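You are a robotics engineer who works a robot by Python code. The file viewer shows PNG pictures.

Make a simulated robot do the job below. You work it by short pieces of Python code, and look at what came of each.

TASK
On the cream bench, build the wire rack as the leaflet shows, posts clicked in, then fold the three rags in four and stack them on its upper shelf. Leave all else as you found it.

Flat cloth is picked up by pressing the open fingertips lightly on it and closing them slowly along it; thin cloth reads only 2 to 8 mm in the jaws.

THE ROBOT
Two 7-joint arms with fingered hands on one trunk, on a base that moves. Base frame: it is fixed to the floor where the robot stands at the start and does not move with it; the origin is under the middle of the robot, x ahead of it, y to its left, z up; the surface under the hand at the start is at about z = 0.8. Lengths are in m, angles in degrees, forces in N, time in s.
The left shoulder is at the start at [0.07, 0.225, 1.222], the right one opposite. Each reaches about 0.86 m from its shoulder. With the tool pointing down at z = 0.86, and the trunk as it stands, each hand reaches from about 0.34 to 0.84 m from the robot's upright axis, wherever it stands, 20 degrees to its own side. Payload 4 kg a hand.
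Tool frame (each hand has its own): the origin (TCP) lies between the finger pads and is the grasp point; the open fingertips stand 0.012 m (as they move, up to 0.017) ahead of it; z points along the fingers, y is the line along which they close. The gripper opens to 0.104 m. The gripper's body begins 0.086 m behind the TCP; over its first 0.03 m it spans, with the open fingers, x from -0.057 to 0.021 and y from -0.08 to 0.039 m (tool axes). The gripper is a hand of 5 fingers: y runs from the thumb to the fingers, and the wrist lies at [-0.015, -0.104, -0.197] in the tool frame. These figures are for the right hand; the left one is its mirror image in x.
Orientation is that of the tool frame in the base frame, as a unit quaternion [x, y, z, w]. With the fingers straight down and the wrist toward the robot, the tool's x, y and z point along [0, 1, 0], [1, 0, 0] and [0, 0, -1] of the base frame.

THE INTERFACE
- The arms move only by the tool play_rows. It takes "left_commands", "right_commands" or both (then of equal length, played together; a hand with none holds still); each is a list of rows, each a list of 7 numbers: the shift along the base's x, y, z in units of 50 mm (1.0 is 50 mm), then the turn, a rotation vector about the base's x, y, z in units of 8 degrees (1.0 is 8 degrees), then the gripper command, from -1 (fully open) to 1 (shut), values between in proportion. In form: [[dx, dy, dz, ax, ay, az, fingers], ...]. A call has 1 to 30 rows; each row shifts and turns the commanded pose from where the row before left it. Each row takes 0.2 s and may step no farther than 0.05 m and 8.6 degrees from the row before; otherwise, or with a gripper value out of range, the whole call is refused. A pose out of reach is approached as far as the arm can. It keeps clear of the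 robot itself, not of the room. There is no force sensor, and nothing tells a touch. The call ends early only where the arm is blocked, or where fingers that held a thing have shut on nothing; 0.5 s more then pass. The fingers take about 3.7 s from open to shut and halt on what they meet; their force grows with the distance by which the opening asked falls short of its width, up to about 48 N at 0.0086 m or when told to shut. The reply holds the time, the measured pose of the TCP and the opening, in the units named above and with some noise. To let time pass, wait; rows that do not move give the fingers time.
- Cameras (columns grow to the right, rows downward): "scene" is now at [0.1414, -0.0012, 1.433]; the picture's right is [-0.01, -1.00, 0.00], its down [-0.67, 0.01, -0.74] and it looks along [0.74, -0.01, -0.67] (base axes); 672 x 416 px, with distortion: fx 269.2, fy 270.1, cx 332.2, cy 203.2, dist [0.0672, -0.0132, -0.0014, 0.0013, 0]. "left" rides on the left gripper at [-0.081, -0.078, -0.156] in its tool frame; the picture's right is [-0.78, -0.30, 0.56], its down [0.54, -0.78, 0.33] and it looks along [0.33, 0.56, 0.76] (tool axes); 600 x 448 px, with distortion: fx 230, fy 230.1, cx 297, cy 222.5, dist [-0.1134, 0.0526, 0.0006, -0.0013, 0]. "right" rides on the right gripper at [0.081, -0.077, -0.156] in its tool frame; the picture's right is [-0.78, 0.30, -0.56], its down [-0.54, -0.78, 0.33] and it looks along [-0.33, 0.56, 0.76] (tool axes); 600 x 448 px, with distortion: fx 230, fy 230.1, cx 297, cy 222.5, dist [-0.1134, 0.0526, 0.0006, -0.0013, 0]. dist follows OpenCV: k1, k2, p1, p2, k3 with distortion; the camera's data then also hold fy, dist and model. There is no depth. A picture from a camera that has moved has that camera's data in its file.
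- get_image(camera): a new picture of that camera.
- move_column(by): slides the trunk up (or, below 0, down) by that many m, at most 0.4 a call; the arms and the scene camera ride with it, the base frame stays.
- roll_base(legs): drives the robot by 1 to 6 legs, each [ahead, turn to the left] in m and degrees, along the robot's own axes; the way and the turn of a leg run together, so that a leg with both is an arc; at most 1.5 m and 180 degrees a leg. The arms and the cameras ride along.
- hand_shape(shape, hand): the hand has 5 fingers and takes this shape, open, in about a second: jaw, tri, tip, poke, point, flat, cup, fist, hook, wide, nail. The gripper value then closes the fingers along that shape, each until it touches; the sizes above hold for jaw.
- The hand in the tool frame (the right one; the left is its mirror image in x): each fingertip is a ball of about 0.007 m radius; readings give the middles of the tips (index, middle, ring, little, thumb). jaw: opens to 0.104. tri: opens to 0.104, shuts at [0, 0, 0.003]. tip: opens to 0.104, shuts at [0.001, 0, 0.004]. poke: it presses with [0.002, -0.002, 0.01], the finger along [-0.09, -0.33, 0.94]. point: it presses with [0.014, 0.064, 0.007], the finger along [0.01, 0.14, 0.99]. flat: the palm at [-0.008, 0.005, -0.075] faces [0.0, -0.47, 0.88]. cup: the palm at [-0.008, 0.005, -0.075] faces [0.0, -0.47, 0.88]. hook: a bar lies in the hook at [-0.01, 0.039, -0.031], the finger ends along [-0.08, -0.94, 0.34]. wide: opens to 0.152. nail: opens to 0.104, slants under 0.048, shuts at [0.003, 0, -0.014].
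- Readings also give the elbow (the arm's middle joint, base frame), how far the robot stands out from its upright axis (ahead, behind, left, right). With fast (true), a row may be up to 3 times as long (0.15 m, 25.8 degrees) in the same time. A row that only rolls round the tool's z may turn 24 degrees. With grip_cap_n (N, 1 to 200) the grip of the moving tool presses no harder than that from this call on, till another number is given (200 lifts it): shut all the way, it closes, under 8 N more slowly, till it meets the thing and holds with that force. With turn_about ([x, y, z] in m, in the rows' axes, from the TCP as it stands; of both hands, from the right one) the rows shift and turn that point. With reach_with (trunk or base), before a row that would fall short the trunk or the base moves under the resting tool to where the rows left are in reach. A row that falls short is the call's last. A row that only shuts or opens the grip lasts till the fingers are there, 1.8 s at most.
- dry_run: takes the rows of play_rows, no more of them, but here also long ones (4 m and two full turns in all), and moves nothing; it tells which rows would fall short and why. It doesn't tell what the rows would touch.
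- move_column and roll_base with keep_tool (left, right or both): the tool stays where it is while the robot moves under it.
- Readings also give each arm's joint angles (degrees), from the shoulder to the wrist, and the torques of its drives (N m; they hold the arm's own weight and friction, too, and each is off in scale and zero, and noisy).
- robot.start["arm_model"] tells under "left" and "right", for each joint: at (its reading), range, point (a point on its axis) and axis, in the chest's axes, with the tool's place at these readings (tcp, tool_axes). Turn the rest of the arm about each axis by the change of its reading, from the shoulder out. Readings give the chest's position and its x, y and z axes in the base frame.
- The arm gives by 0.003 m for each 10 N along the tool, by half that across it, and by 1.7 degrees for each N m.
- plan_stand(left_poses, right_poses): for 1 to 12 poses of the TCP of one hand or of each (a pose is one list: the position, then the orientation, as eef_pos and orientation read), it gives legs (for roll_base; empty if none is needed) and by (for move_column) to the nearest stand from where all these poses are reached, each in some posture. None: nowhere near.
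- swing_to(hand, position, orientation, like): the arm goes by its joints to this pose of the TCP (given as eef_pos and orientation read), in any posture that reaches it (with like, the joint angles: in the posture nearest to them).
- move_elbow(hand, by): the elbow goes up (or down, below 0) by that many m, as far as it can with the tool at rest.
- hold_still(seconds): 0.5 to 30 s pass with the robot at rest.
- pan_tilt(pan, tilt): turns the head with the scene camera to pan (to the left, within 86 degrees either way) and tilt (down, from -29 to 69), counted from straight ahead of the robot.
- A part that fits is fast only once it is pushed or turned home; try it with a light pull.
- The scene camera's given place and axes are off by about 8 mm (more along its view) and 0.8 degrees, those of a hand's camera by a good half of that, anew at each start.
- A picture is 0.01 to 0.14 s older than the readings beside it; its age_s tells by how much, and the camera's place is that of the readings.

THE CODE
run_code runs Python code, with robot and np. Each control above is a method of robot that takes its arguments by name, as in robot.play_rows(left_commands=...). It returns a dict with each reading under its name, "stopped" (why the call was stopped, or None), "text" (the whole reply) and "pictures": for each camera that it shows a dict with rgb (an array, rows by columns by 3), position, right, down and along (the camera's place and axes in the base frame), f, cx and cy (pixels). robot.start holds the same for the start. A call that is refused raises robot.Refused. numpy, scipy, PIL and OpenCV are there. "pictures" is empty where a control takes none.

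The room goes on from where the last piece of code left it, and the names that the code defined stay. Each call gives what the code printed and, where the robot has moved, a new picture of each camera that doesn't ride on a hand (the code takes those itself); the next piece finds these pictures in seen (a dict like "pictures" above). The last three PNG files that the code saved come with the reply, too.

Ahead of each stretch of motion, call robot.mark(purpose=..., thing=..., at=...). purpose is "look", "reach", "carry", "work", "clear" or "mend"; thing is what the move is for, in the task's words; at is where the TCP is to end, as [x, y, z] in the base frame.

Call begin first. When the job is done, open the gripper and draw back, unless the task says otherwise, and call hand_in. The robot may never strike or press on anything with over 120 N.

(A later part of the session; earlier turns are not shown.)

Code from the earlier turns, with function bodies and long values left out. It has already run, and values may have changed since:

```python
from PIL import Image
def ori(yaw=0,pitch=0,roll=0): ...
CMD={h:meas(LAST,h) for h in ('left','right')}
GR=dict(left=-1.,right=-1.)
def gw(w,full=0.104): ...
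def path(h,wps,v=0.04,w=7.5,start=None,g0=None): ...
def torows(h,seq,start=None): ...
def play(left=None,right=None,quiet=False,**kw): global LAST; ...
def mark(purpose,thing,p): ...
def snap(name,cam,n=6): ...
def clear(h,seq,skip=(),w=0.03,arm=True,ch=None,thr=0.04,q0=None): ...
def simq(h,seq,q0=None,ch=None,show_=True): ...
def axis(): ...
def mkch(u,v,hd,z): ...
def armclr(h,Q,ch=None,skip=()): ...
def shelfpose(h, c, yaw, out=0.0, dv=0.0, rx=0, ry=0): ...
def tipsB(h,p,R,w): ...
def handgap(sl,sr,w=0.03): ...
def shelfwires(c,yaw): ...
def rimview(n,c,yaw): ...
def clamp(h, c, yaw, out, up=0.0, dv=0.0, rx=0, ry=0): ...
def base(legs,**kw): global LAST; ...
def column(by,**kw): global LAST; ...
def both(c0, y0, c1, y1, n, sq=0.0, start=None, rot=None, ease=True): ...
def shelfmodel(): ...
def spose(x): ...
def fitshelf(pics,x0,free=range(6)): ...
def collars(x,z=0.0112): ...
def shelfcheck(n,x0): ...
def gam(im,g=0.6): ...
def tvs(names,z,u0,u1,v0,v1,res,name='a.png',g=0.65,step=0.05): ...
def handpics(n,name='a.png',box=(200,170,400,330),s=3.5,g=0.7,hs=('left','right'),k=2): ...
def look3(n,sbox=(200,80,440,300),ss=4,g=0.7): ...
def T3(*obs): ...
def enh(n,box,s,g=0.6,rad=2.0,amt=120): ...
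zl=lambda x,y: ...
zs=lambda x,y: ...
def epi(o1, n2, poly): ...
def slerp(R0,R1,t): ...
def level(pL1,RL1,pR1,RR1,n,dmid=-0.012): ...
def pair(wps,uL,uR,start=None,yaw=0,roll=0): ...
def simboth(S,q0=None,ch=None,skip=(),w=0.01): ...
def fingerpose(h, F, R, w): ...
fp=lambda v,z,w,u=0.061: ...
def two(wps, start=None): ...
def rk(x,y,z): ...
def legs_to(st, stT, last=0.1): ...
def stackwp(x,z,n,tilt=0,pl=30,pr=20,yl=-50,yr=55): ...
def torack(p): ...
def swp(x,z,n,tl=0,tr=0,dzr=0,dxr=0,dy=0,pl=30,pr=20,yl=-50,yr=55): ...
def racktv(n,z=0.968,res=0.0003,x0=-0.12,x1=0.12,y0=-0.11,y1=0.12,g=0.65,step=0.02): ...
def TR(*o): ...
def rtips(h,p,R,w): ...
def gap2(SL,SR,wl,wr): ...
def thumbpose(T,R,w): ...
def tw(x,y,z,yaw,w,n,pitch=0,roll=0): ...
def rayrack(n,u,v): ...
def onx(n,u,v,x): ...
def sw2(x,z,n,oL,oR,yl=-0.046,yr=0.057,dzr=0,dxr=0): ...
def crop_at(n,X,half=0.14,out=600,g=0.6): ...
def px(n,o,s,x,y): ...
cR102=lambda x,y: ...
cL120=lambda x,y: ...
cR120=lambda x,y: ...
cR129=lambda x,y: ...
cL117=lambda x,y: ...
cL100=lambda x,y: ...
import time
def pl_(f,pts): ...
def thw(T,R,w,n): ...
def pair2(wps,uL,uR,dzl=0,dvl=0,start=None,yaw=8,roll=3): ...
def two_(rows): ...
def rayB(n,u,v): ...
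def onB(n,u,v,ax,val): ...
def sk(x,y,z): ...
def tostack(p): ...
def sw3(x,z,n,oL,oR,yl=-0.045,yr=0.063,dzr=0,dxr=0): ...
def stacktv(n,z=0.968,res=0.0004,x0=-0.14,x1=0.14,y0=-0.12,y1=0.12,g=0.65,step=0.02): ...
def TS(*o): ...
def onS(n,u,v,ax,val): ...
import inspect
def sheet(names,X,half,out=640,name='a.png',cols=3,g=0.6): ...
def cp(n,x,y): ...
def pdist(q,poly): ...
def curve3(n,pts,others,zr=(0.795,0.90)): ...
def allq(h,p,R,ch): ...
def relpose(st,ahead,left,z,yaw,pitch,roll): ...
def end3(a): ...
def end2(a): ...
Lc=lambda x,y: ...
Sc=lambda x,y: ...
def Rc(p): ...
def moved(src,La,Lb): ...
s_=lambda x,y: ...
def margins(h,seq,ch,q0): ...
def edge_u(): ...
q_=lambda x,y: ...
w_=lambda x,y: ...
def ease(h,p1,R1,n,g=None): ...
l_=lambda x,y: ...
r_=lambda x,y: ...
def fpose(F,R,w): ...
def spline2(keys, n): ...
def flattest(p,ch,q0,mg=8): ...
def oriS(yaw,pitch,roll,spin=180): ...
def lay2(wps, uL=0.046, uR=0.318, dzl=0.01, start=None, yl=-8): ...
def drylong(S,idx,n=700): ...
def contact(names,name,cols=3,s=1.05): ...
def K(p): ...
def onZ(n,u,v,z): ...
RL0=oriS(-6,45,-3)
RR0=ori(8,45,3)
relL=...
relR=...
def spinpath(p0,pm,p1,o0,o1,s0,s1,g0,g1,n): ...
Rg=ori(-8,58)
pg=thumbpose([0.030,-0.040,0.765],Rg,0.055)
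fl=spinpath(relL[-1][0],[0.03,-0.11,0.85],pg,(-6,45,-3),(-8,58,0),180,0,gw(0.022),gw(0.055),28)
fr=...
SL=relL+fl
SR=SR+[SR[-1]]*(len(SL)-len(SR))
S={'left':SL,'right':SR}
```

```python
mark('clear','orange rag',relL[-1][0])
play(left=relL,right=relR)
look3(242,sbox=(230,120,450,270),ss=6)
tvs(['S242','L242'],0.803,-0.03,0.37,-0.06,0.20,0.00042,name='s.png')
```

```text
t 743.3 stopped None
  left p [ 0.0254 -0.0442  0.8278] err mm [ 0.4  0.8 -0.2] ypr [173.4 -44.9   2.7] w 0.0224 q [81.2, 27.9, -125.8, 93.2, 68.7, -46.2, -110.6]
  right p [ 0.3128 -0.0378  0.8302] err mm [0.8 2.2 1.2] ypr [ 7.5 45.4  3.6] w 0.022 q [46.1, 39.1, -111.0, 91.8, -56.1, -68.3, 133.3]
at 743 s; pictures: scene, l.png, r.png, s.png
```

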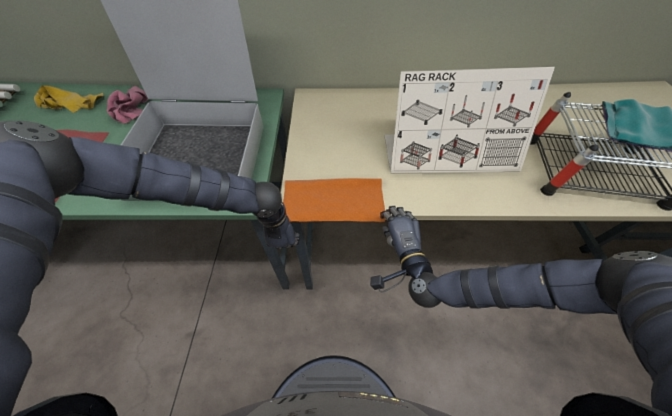

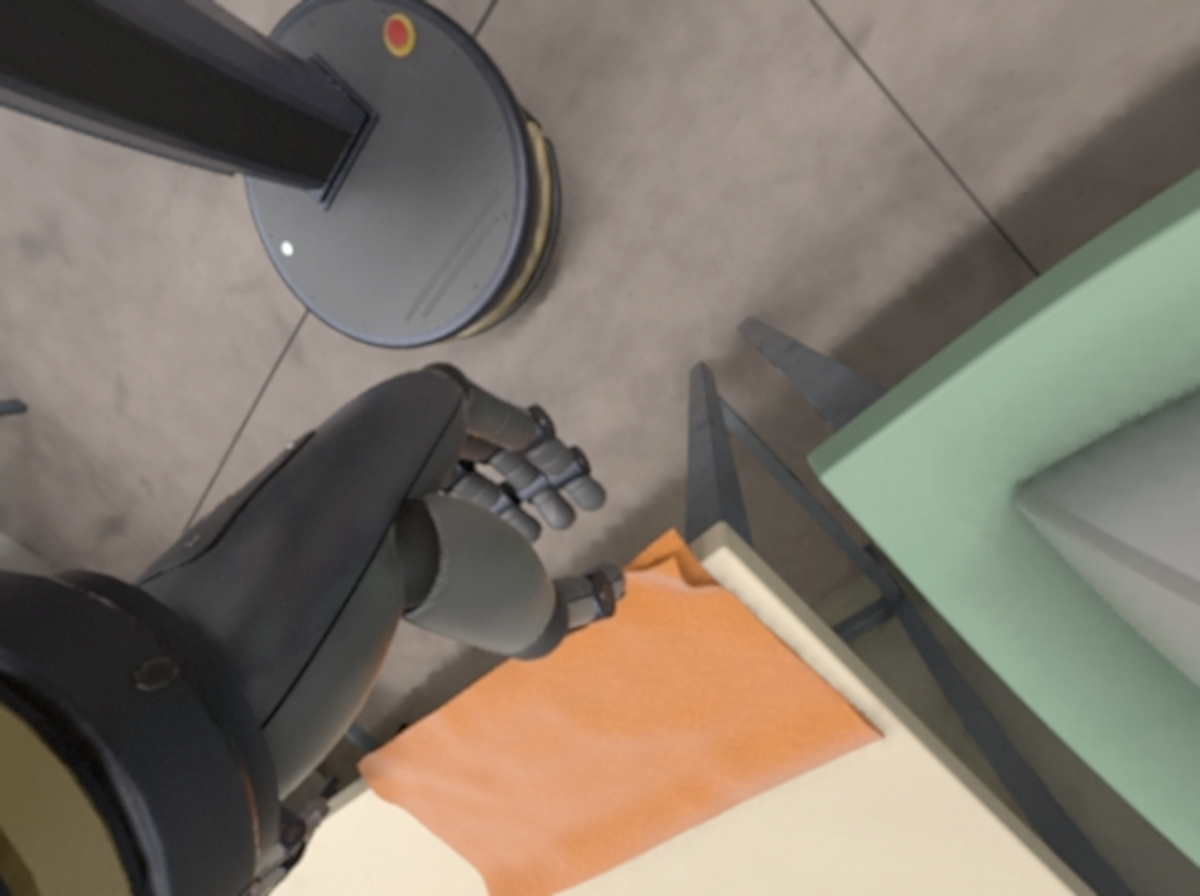

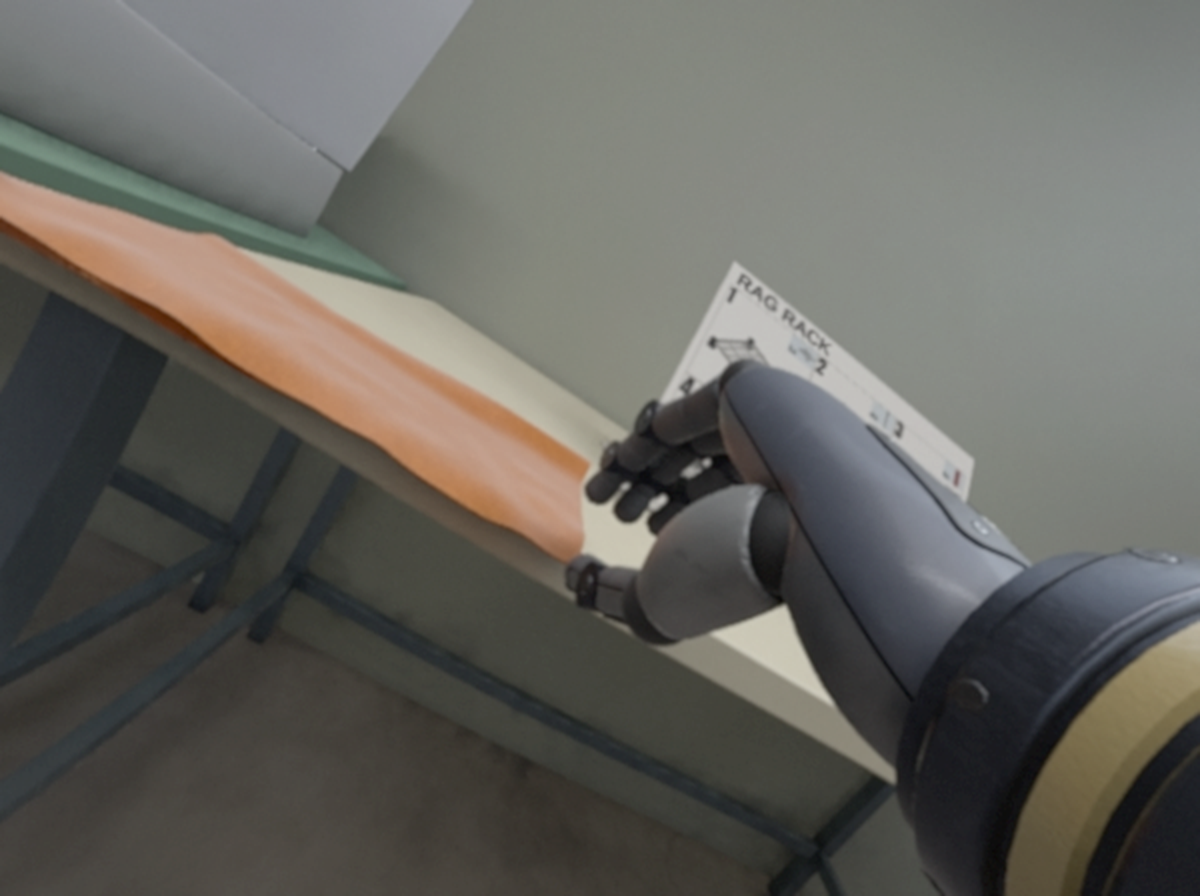

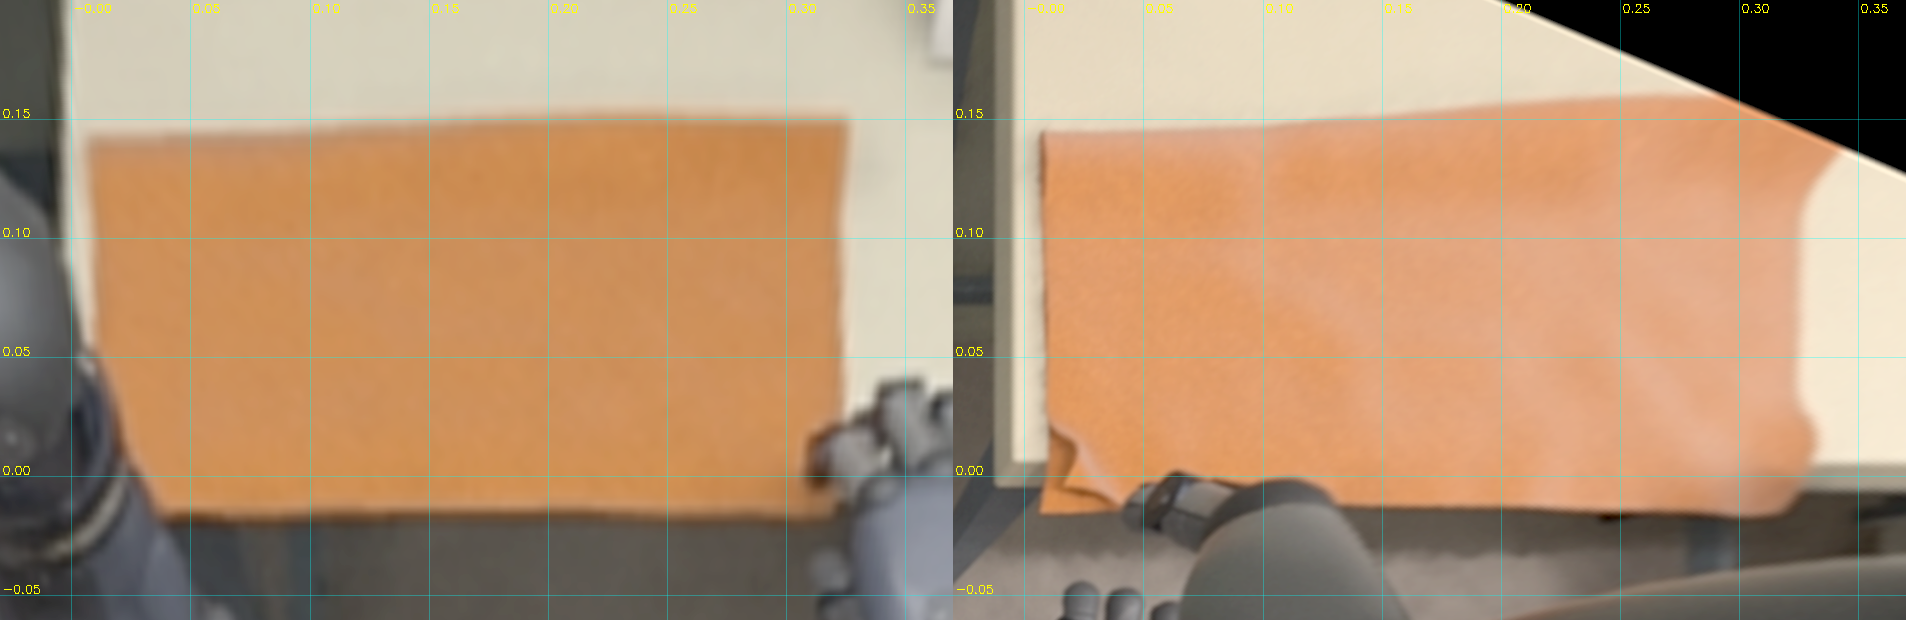

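```python
Rg=ori(-8,58); pg=thumbpose([0.035,-0.036,0.762],Rg,0.055)
fl=spinpath(CMD['left'][0],[0.03,-0.11,0.85],pg,(-6,45,-3),(-8,58,0),180,0,gw(0.022),gw(0.055),28)
fr=path('right',[dict(p=[0.30,-0.05,0.87],R=ori(12,35,2),g=gw(0.03),n=4),dict(p=[0.27,-0.03,0.93],R=ori(18,20,0),g=gw(0.038),n=5)])
mark('reach','orange rag',pg)
play(left=fl,right=fr)
look3(243,sbox=(230,120,450,270),ss=6)
```

```text
t 749.3 stopped None
  left p [ 0.0373 -0.019   0.7937] err mm [0.  0.9 0. ] ypr [-8.5 58.1  0.4] w 0.0536 q [6.0, 19.6, -46.7, 67.7, 62.1, 44.8, -34.8]
  right p [ 0.2706 -0.0274  0.931 ] err mm [0.6 2.6 1. ] ypr [17.7 20.2  0.1] w 0.0372 q [73.0, 43.4, -111.8, 113.5, -3.0, -53.5, 97.8]
at 749 s; pictures: scene, s.png, l.png, r.png
```

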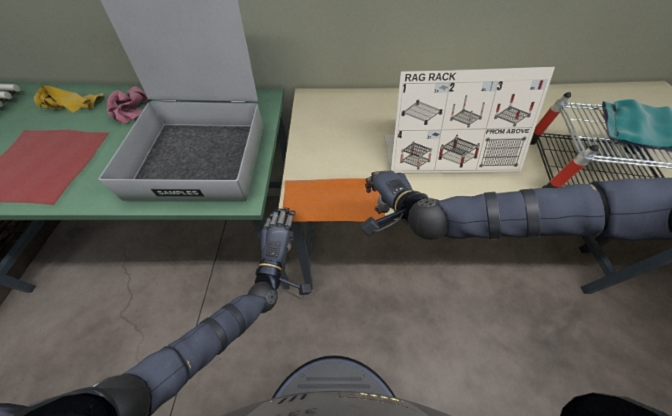

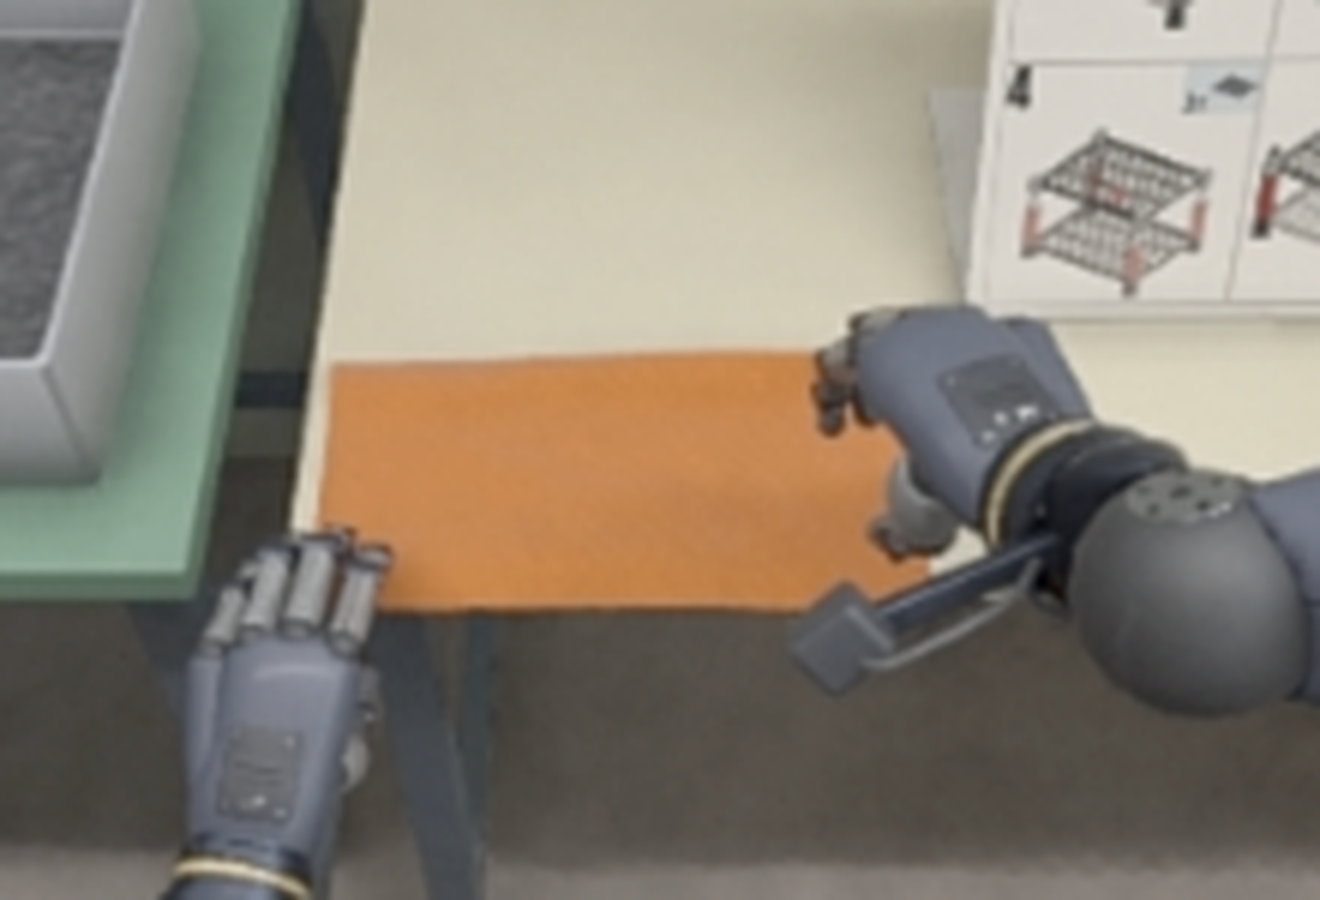

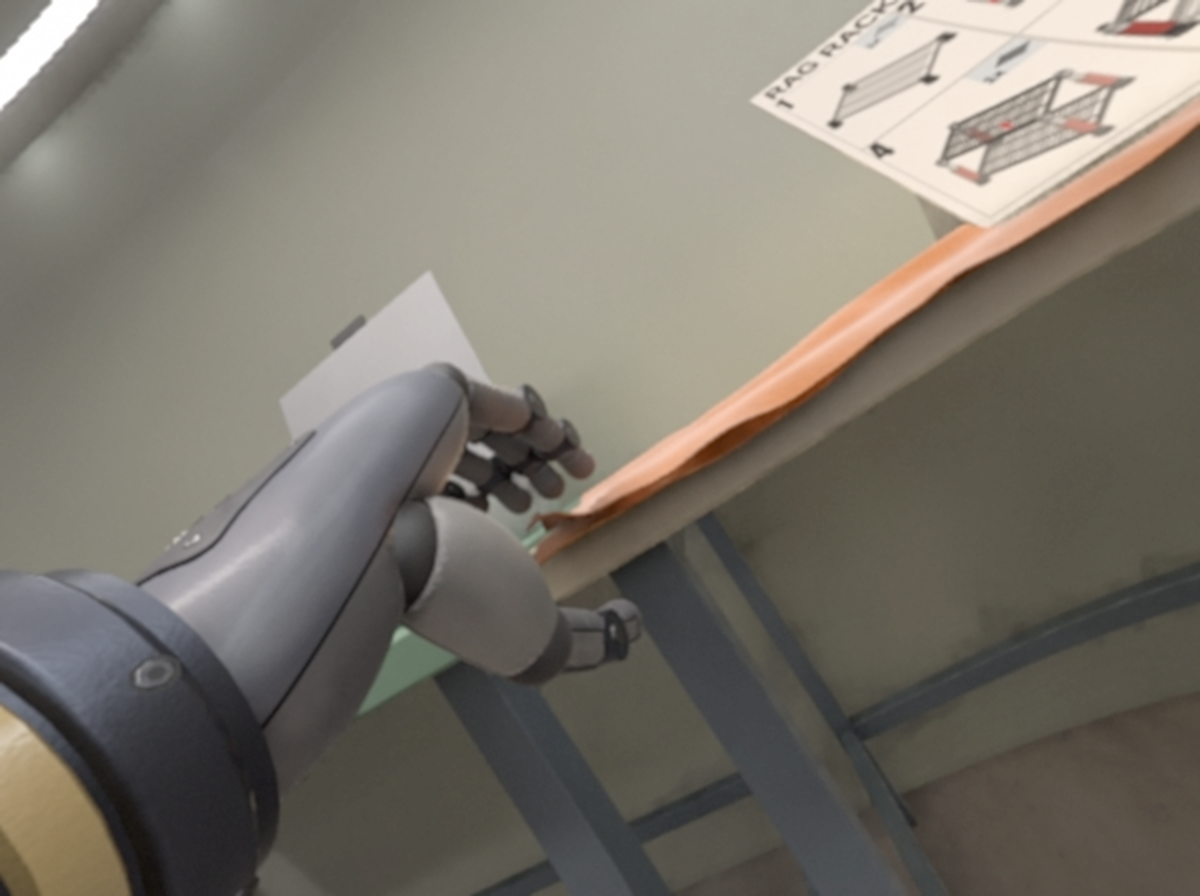

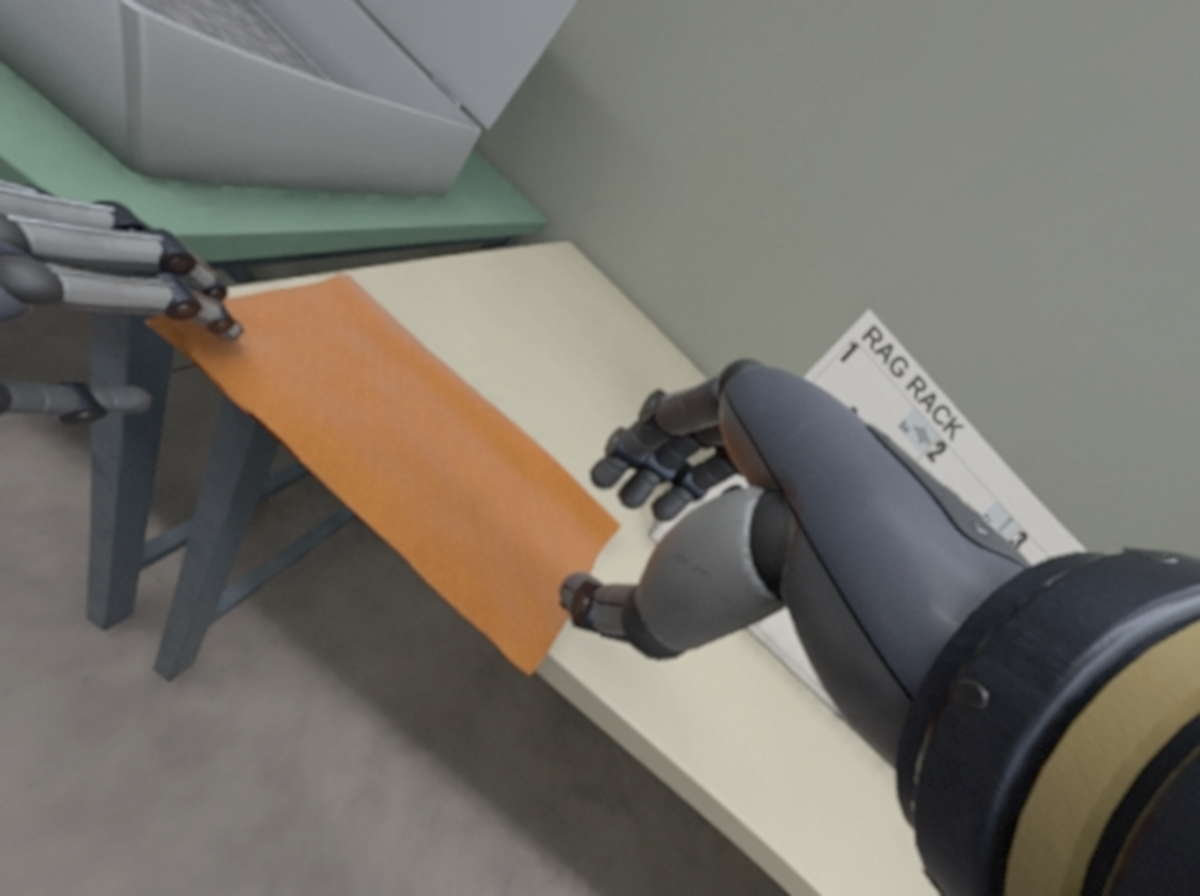

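```python
import linecache
ks=sorted([k for k in linecache.cache if k.startswith('code')],key=lambda k:int(k[4:]))
print(len(ks),ks[-1])
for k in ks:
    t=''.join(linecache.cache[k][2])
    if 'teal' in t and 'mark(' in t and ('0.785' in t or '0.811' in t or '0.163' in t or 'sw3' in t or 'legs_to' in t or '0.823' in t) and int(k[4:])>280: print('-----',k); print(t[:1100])
```

```text
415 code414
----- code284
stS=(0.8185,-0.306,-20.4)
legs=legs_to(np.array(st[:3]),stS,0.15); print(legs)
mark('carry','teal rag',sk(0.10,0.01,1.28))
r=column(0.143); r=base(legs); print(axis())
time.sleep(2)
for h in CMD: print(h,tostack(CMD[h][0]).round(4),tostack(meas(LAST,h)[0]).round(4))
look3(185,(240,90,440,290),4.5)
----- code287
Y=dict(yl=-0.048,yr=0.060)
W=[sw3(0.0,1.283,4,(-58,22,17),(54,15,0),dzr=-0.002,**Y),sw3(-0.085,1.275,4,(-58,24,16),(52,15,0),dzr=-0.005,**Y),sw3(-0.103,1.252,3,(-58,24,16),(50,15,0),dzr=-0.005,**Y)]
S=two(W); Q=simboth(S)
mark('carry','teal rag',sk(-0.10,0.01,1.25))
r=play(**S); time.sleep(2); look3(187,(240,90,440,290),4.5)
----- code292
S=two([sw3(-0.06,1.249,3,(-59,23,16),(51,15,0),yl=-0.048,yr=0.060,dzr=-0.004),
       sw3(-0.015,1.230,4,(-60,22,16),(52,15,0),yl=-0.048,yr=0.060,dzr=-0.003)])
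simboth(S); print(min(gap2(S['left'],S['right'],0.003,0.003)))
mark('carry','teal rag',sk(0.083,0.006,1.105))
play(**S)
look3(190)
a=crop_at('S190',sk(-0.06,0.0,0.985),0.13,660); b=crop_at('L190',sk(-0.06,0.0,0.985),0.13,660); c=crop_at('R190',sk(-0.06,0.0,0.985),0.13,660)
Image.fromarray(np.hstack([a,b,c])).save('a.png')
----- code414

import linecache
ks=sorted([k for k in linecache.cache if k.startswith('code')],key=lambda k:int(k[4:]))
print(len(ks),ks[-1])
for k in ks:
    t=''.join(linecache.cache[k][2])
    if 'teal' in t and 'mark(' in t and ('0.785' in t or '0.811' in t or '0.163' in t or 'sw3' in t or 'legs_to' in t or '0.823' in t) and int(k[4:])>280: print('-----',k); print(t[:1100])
at 749 s; pictures: none, as the robot has not moved
```

```python
RLs=ori(-8,58)
SL=path('left',[thw([0.035,-0.022,0.770],RLs,0.055,2),thw([0.035,-0.006,0.772],RLs,0.052,2),thw([0.034,-0.0062,0.786],RLs,0.019,7)])
r=play(left=SL)
snap('L244','left',3); snap('R244','right',3)
Image.fromarray(np.hstack([enh('L244',(240,205,360,325),7),enh('R244',(40,120,160,240),7)])).save('a.png')
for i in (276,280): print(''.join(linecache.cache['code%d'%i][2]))
```

```text
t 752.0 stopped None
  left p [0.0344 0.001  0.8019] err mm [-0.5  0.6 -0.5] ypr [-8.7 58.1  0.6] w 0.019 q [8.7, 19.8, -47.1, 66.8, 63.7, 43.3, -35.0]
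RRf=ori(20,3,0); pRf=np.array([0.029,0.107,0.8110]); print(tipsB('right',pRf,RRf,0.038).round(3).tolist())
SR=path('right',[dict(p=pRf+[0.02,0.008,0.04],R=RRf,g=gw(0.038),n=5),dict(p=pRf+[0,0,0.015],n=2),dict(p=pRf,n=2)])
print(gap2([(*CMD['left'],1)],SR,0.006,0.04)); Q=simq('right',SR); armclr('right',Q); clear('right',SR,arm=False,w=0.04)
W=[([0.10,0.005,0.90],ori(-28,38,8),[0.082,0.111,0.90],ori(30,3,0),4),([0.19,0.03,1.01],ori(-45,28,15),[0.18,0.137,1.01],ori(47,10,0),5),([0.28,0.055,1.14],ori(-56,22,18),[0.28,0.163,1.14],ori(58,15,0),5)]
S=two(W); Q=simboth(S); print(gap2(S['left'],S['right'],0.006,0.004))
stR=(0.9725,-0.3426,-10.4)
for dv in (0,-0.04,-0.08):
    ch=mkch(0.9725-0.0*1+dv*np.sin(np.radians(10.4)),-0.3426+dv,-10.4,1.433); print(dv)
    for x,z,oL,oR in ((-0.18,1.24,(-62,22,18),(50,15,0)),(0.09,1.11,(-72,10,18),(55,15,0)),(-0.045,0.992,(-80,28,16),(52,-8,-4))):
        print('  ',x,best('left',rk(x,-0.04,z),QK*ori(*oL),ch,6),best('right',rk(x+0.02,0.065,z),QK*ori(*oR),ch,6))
at 752 s; pictures: scene, a.png
```

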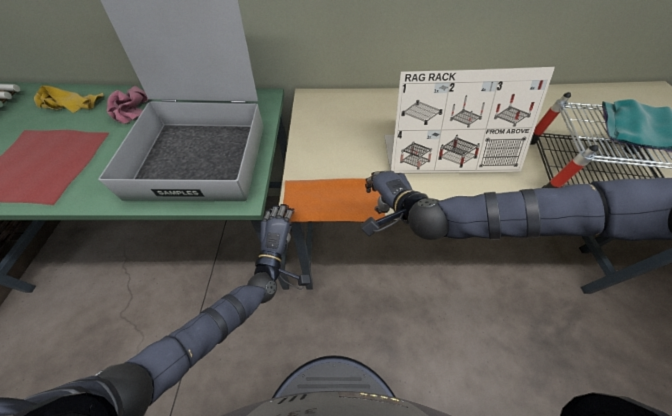

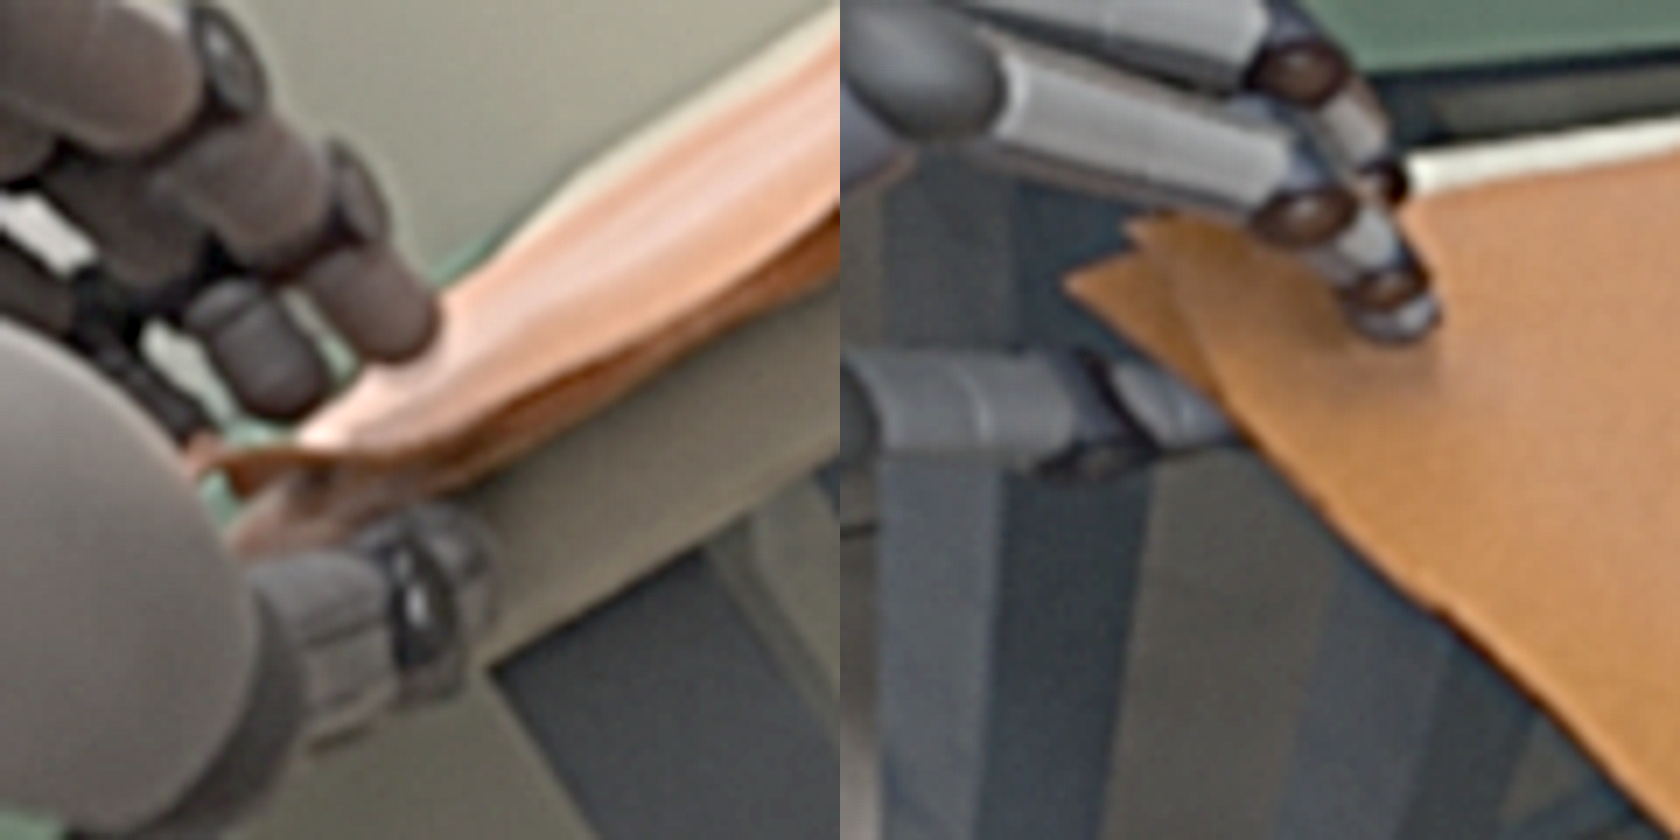

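```python
r=play(left=path('left',[thw([0.034,-0.0072,0.797],RLs,0.004,4),dict(g=1,gnow=True,n=2)]),grip_cap_n=20)
snap('L245','left',3); snap('R245','right',3)
Image.fromarray(np.hstack([enh('L245',(240,205,360,325),7),enh('R245',(40,120,160,240),7)])).save('a.png')
```

```text
t 754.1 stopped None
  left p [ 0.0341 -0.0032  0.807 ] err mm [-0.3  1.3 -0.1] ypr [-8.8 58.2  0.7] w 0.0068 q [7.6, 20.4, -46.4, 69.0, 64.2, 42.7, -36.3]
at 754 s; pictures: scene, a.png
```

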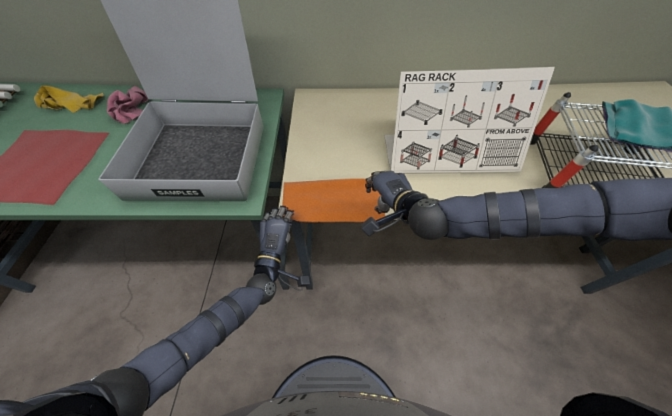

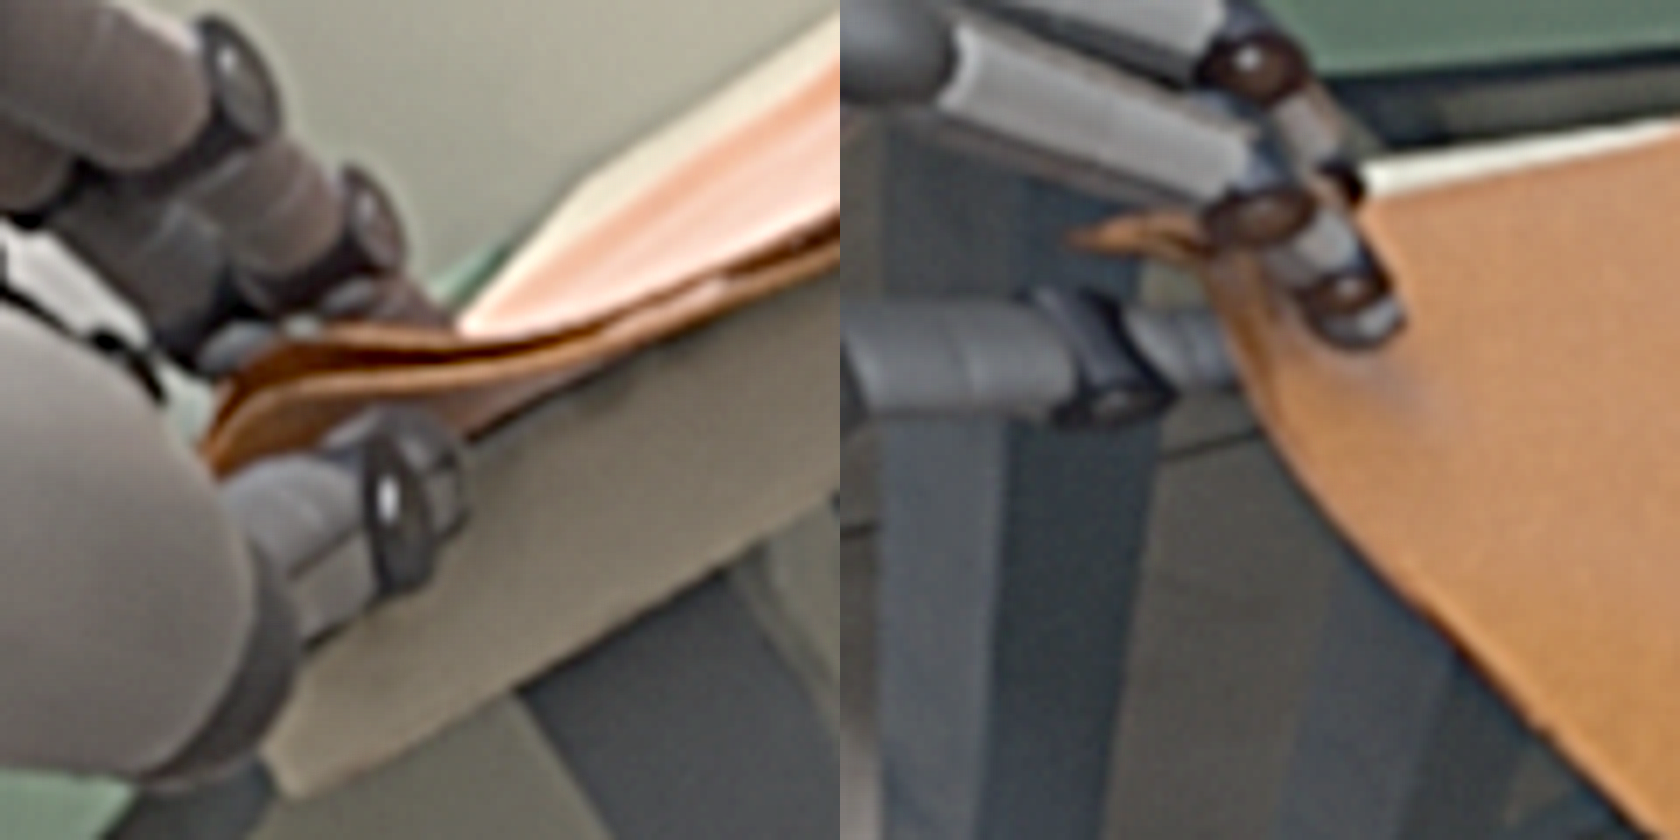

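```python
S={'left':path('left',[dict(p=[0.0345,-0.003,0.823],R=ori(-12,46,0),n=3)]),'right':path('right',[dict(p=[0.19,-0.015,0.91],R=ori(22,12,0),n=3)])}
print(min(gap2(S['left'],S['right'],0.006,0.04)))
st=axis(); ch=mkch(st[0],st[1]+0.14,st[2],1.297)
Qr=simq('right',S['right']); armclr('right',Qr,ch)
mark('reach','orange rag',[0.025,0.125,0.811])
play(**S)
r=base([[0.14,0]],keep_tool='left'); print(axis())
look3(246,(220,140,400,300),5)
tvs(['S246','R246'],0.805,-0.03,0.15,0.02,0.20,0.0002,'s.png',step=0.02)
```

```text
(0.122, 4, 2)
q end [  76.   28. -112.  102.   14.  -51.   91.] max step 6.0 min margin 34.0 joint 4 err 0.0 elbow [ 0.53 -0.2   1.22]
arm clearance {}
t 755.4 stopped None
  left p [ 0.0349 -0.0025  0.8231] err mm [0.4 0.5 0.1] ypr [-12.1  46.4   0.1] w 0.0065 q [1.8, 20.3, -33.1, 83.7, 82.7, 18.8, -60.8]
  right p [ 0.1907 -0.0125  0.911 ] err mm [0.7 2.5 1. ] ypr [22.  12.3  0.1] w 0.0372 q [76.4, 27.9, -112.7, 101.7, 13.8, -50.8, 91.3]
t 758.9 stopped None
left B [ 0.0336 -0.0042  0.8233] w 0.0065 q [-18.0, 27.8, -35.7, 100.6, 77.4, 29.5, -60.0] elb [-0.2011 -0.4342  1.009 ]
right B [0.189  0.1256 0.9112] w 0.0372 q [76.3, 27.9, -112.6, 101.8, 13.7, -50.8, 91.3] elb [ 0.5285 -0.0643  1.219 ]
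base [ 0.1681 -0.4249] hd 0.7000000000000028 chest z 1.297
(np.float64(0.1680942440998452), np.float64(-0.42486907995346246), np.float64(0.7000000000000028))
at 759 s; pictures: scene, l.png, r.png, s.png
```

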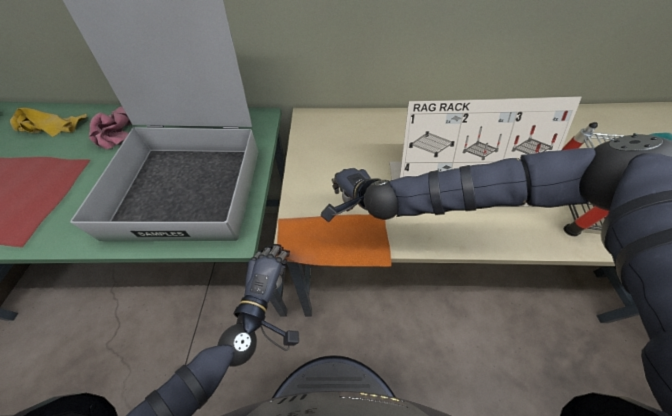

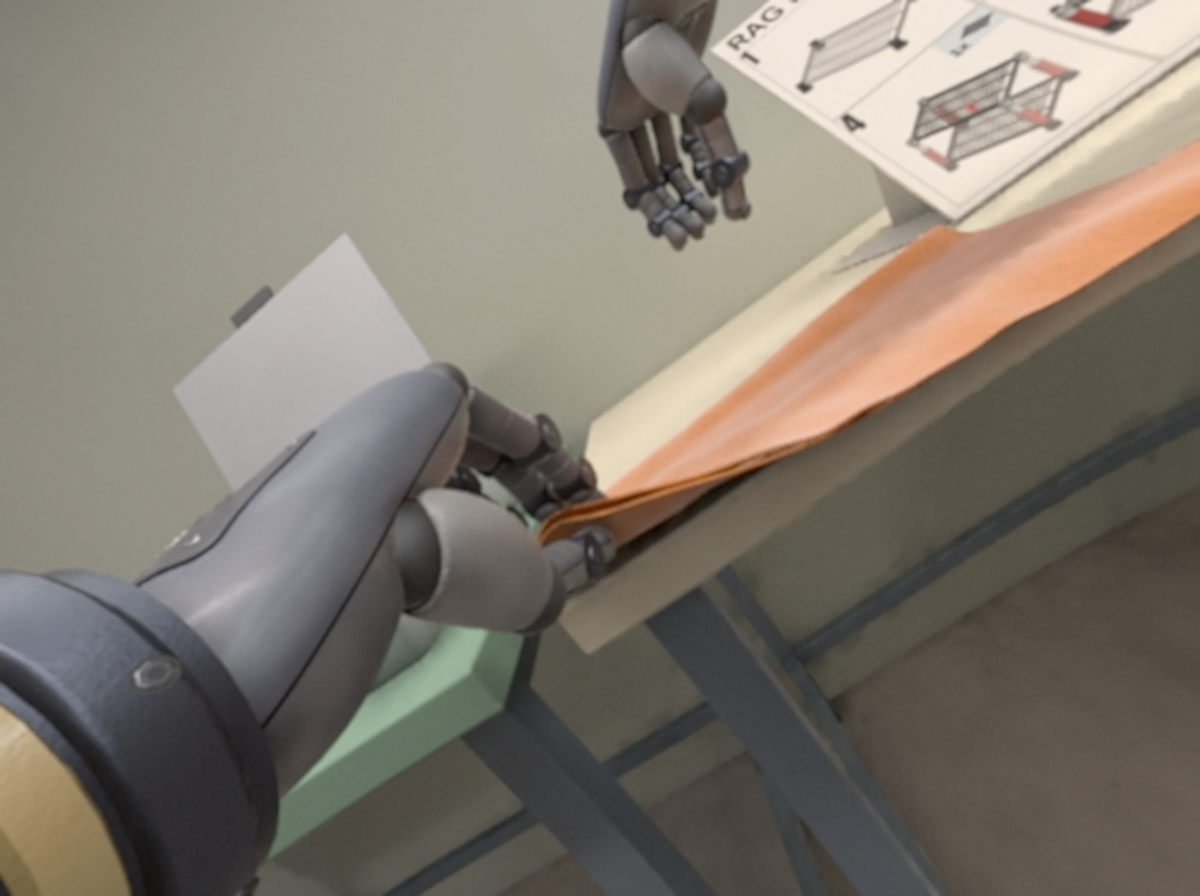

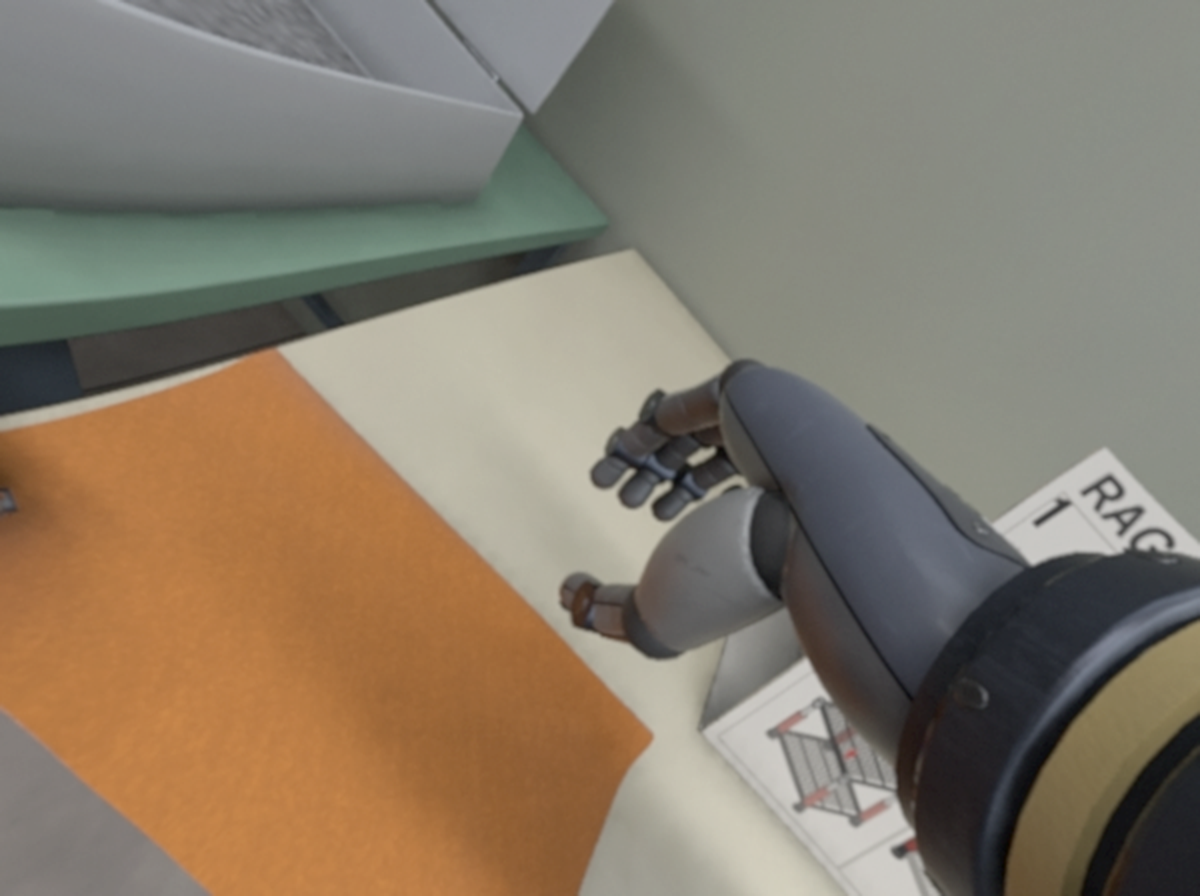

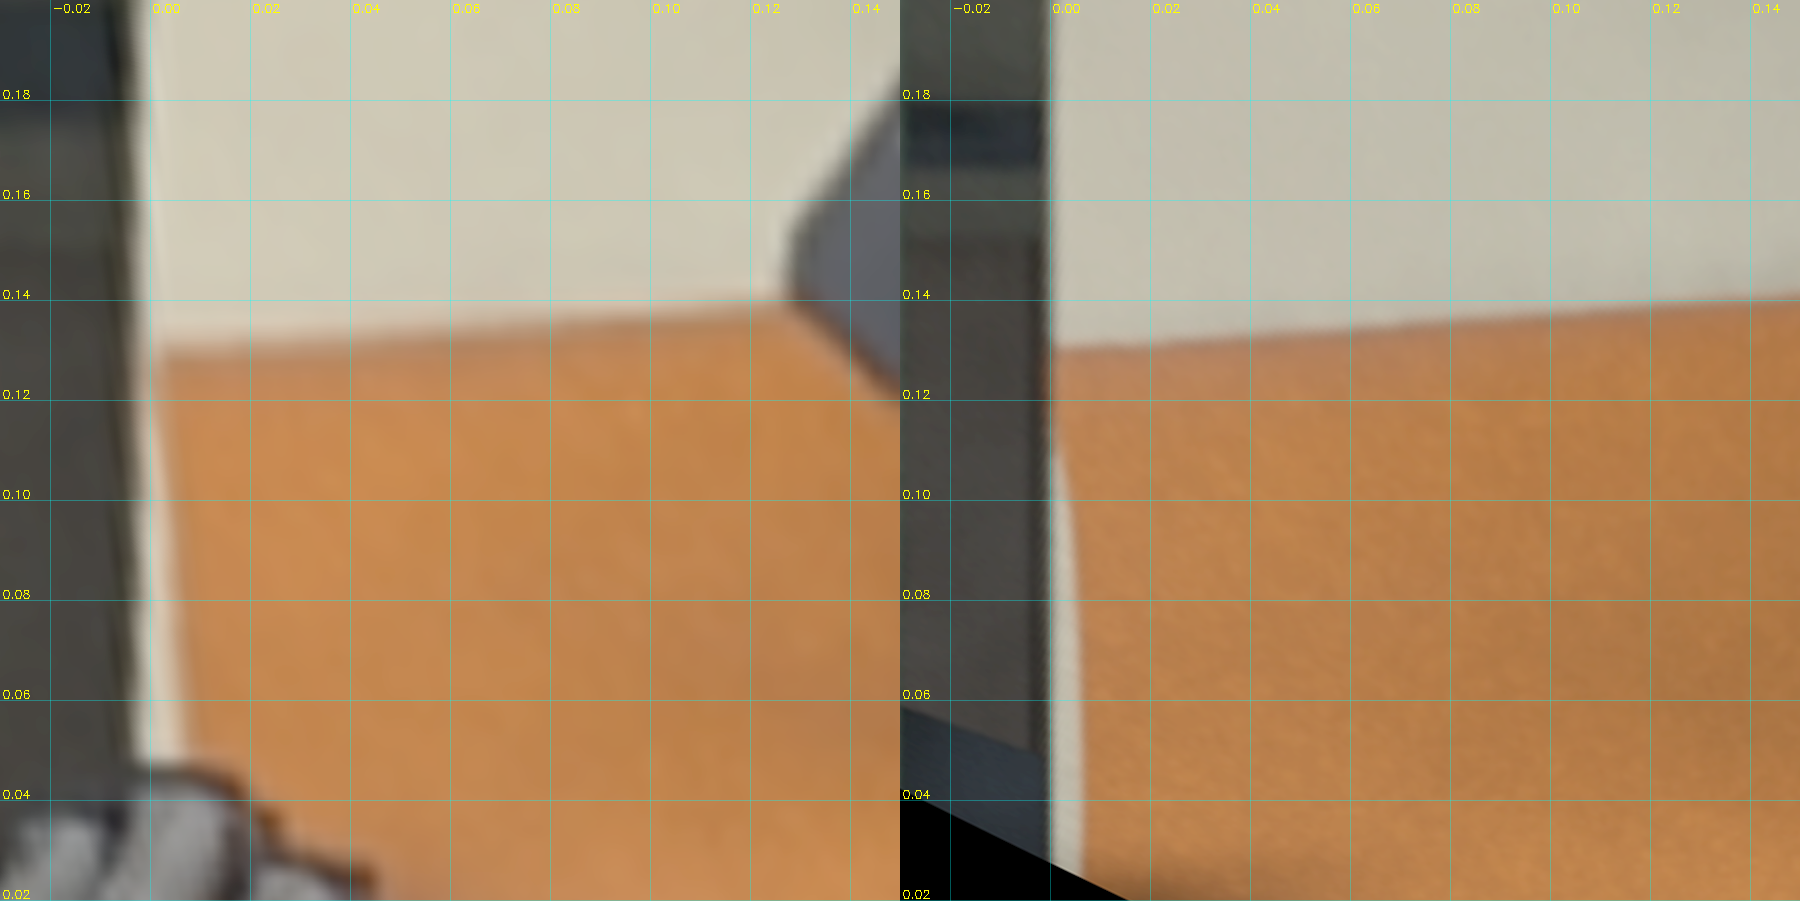

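```python
tvs(['S179','R179'],0.805,-0.03,0.15,0.02,0.20,0.0002,'s.png',step=0.02)
Image.fromarray(np.hstack([enh('R180',(240,190,360,340),5),enh('R181',(240,190,360,340),5),enh('R182',(240,190,360,340),5)])).save('a.png')
print(tipsB('right',np.array([0.029,0.107,0.811]),ori(20,3,0),0.038).round(3))
Image.fromarray(np.hstack([enh('R246',(90,140,210,240),7),enh('L242',(380,300,470,400),7)])).save('b.png')
```

```text
[[0.014 0.13  0.808]
 [0.03  0.135 0.808]
 [0.045 0.142 0.812]
 [0.038 0.082 0.807]]
at 759 s; pictures: s.png, a.png, b.png
```

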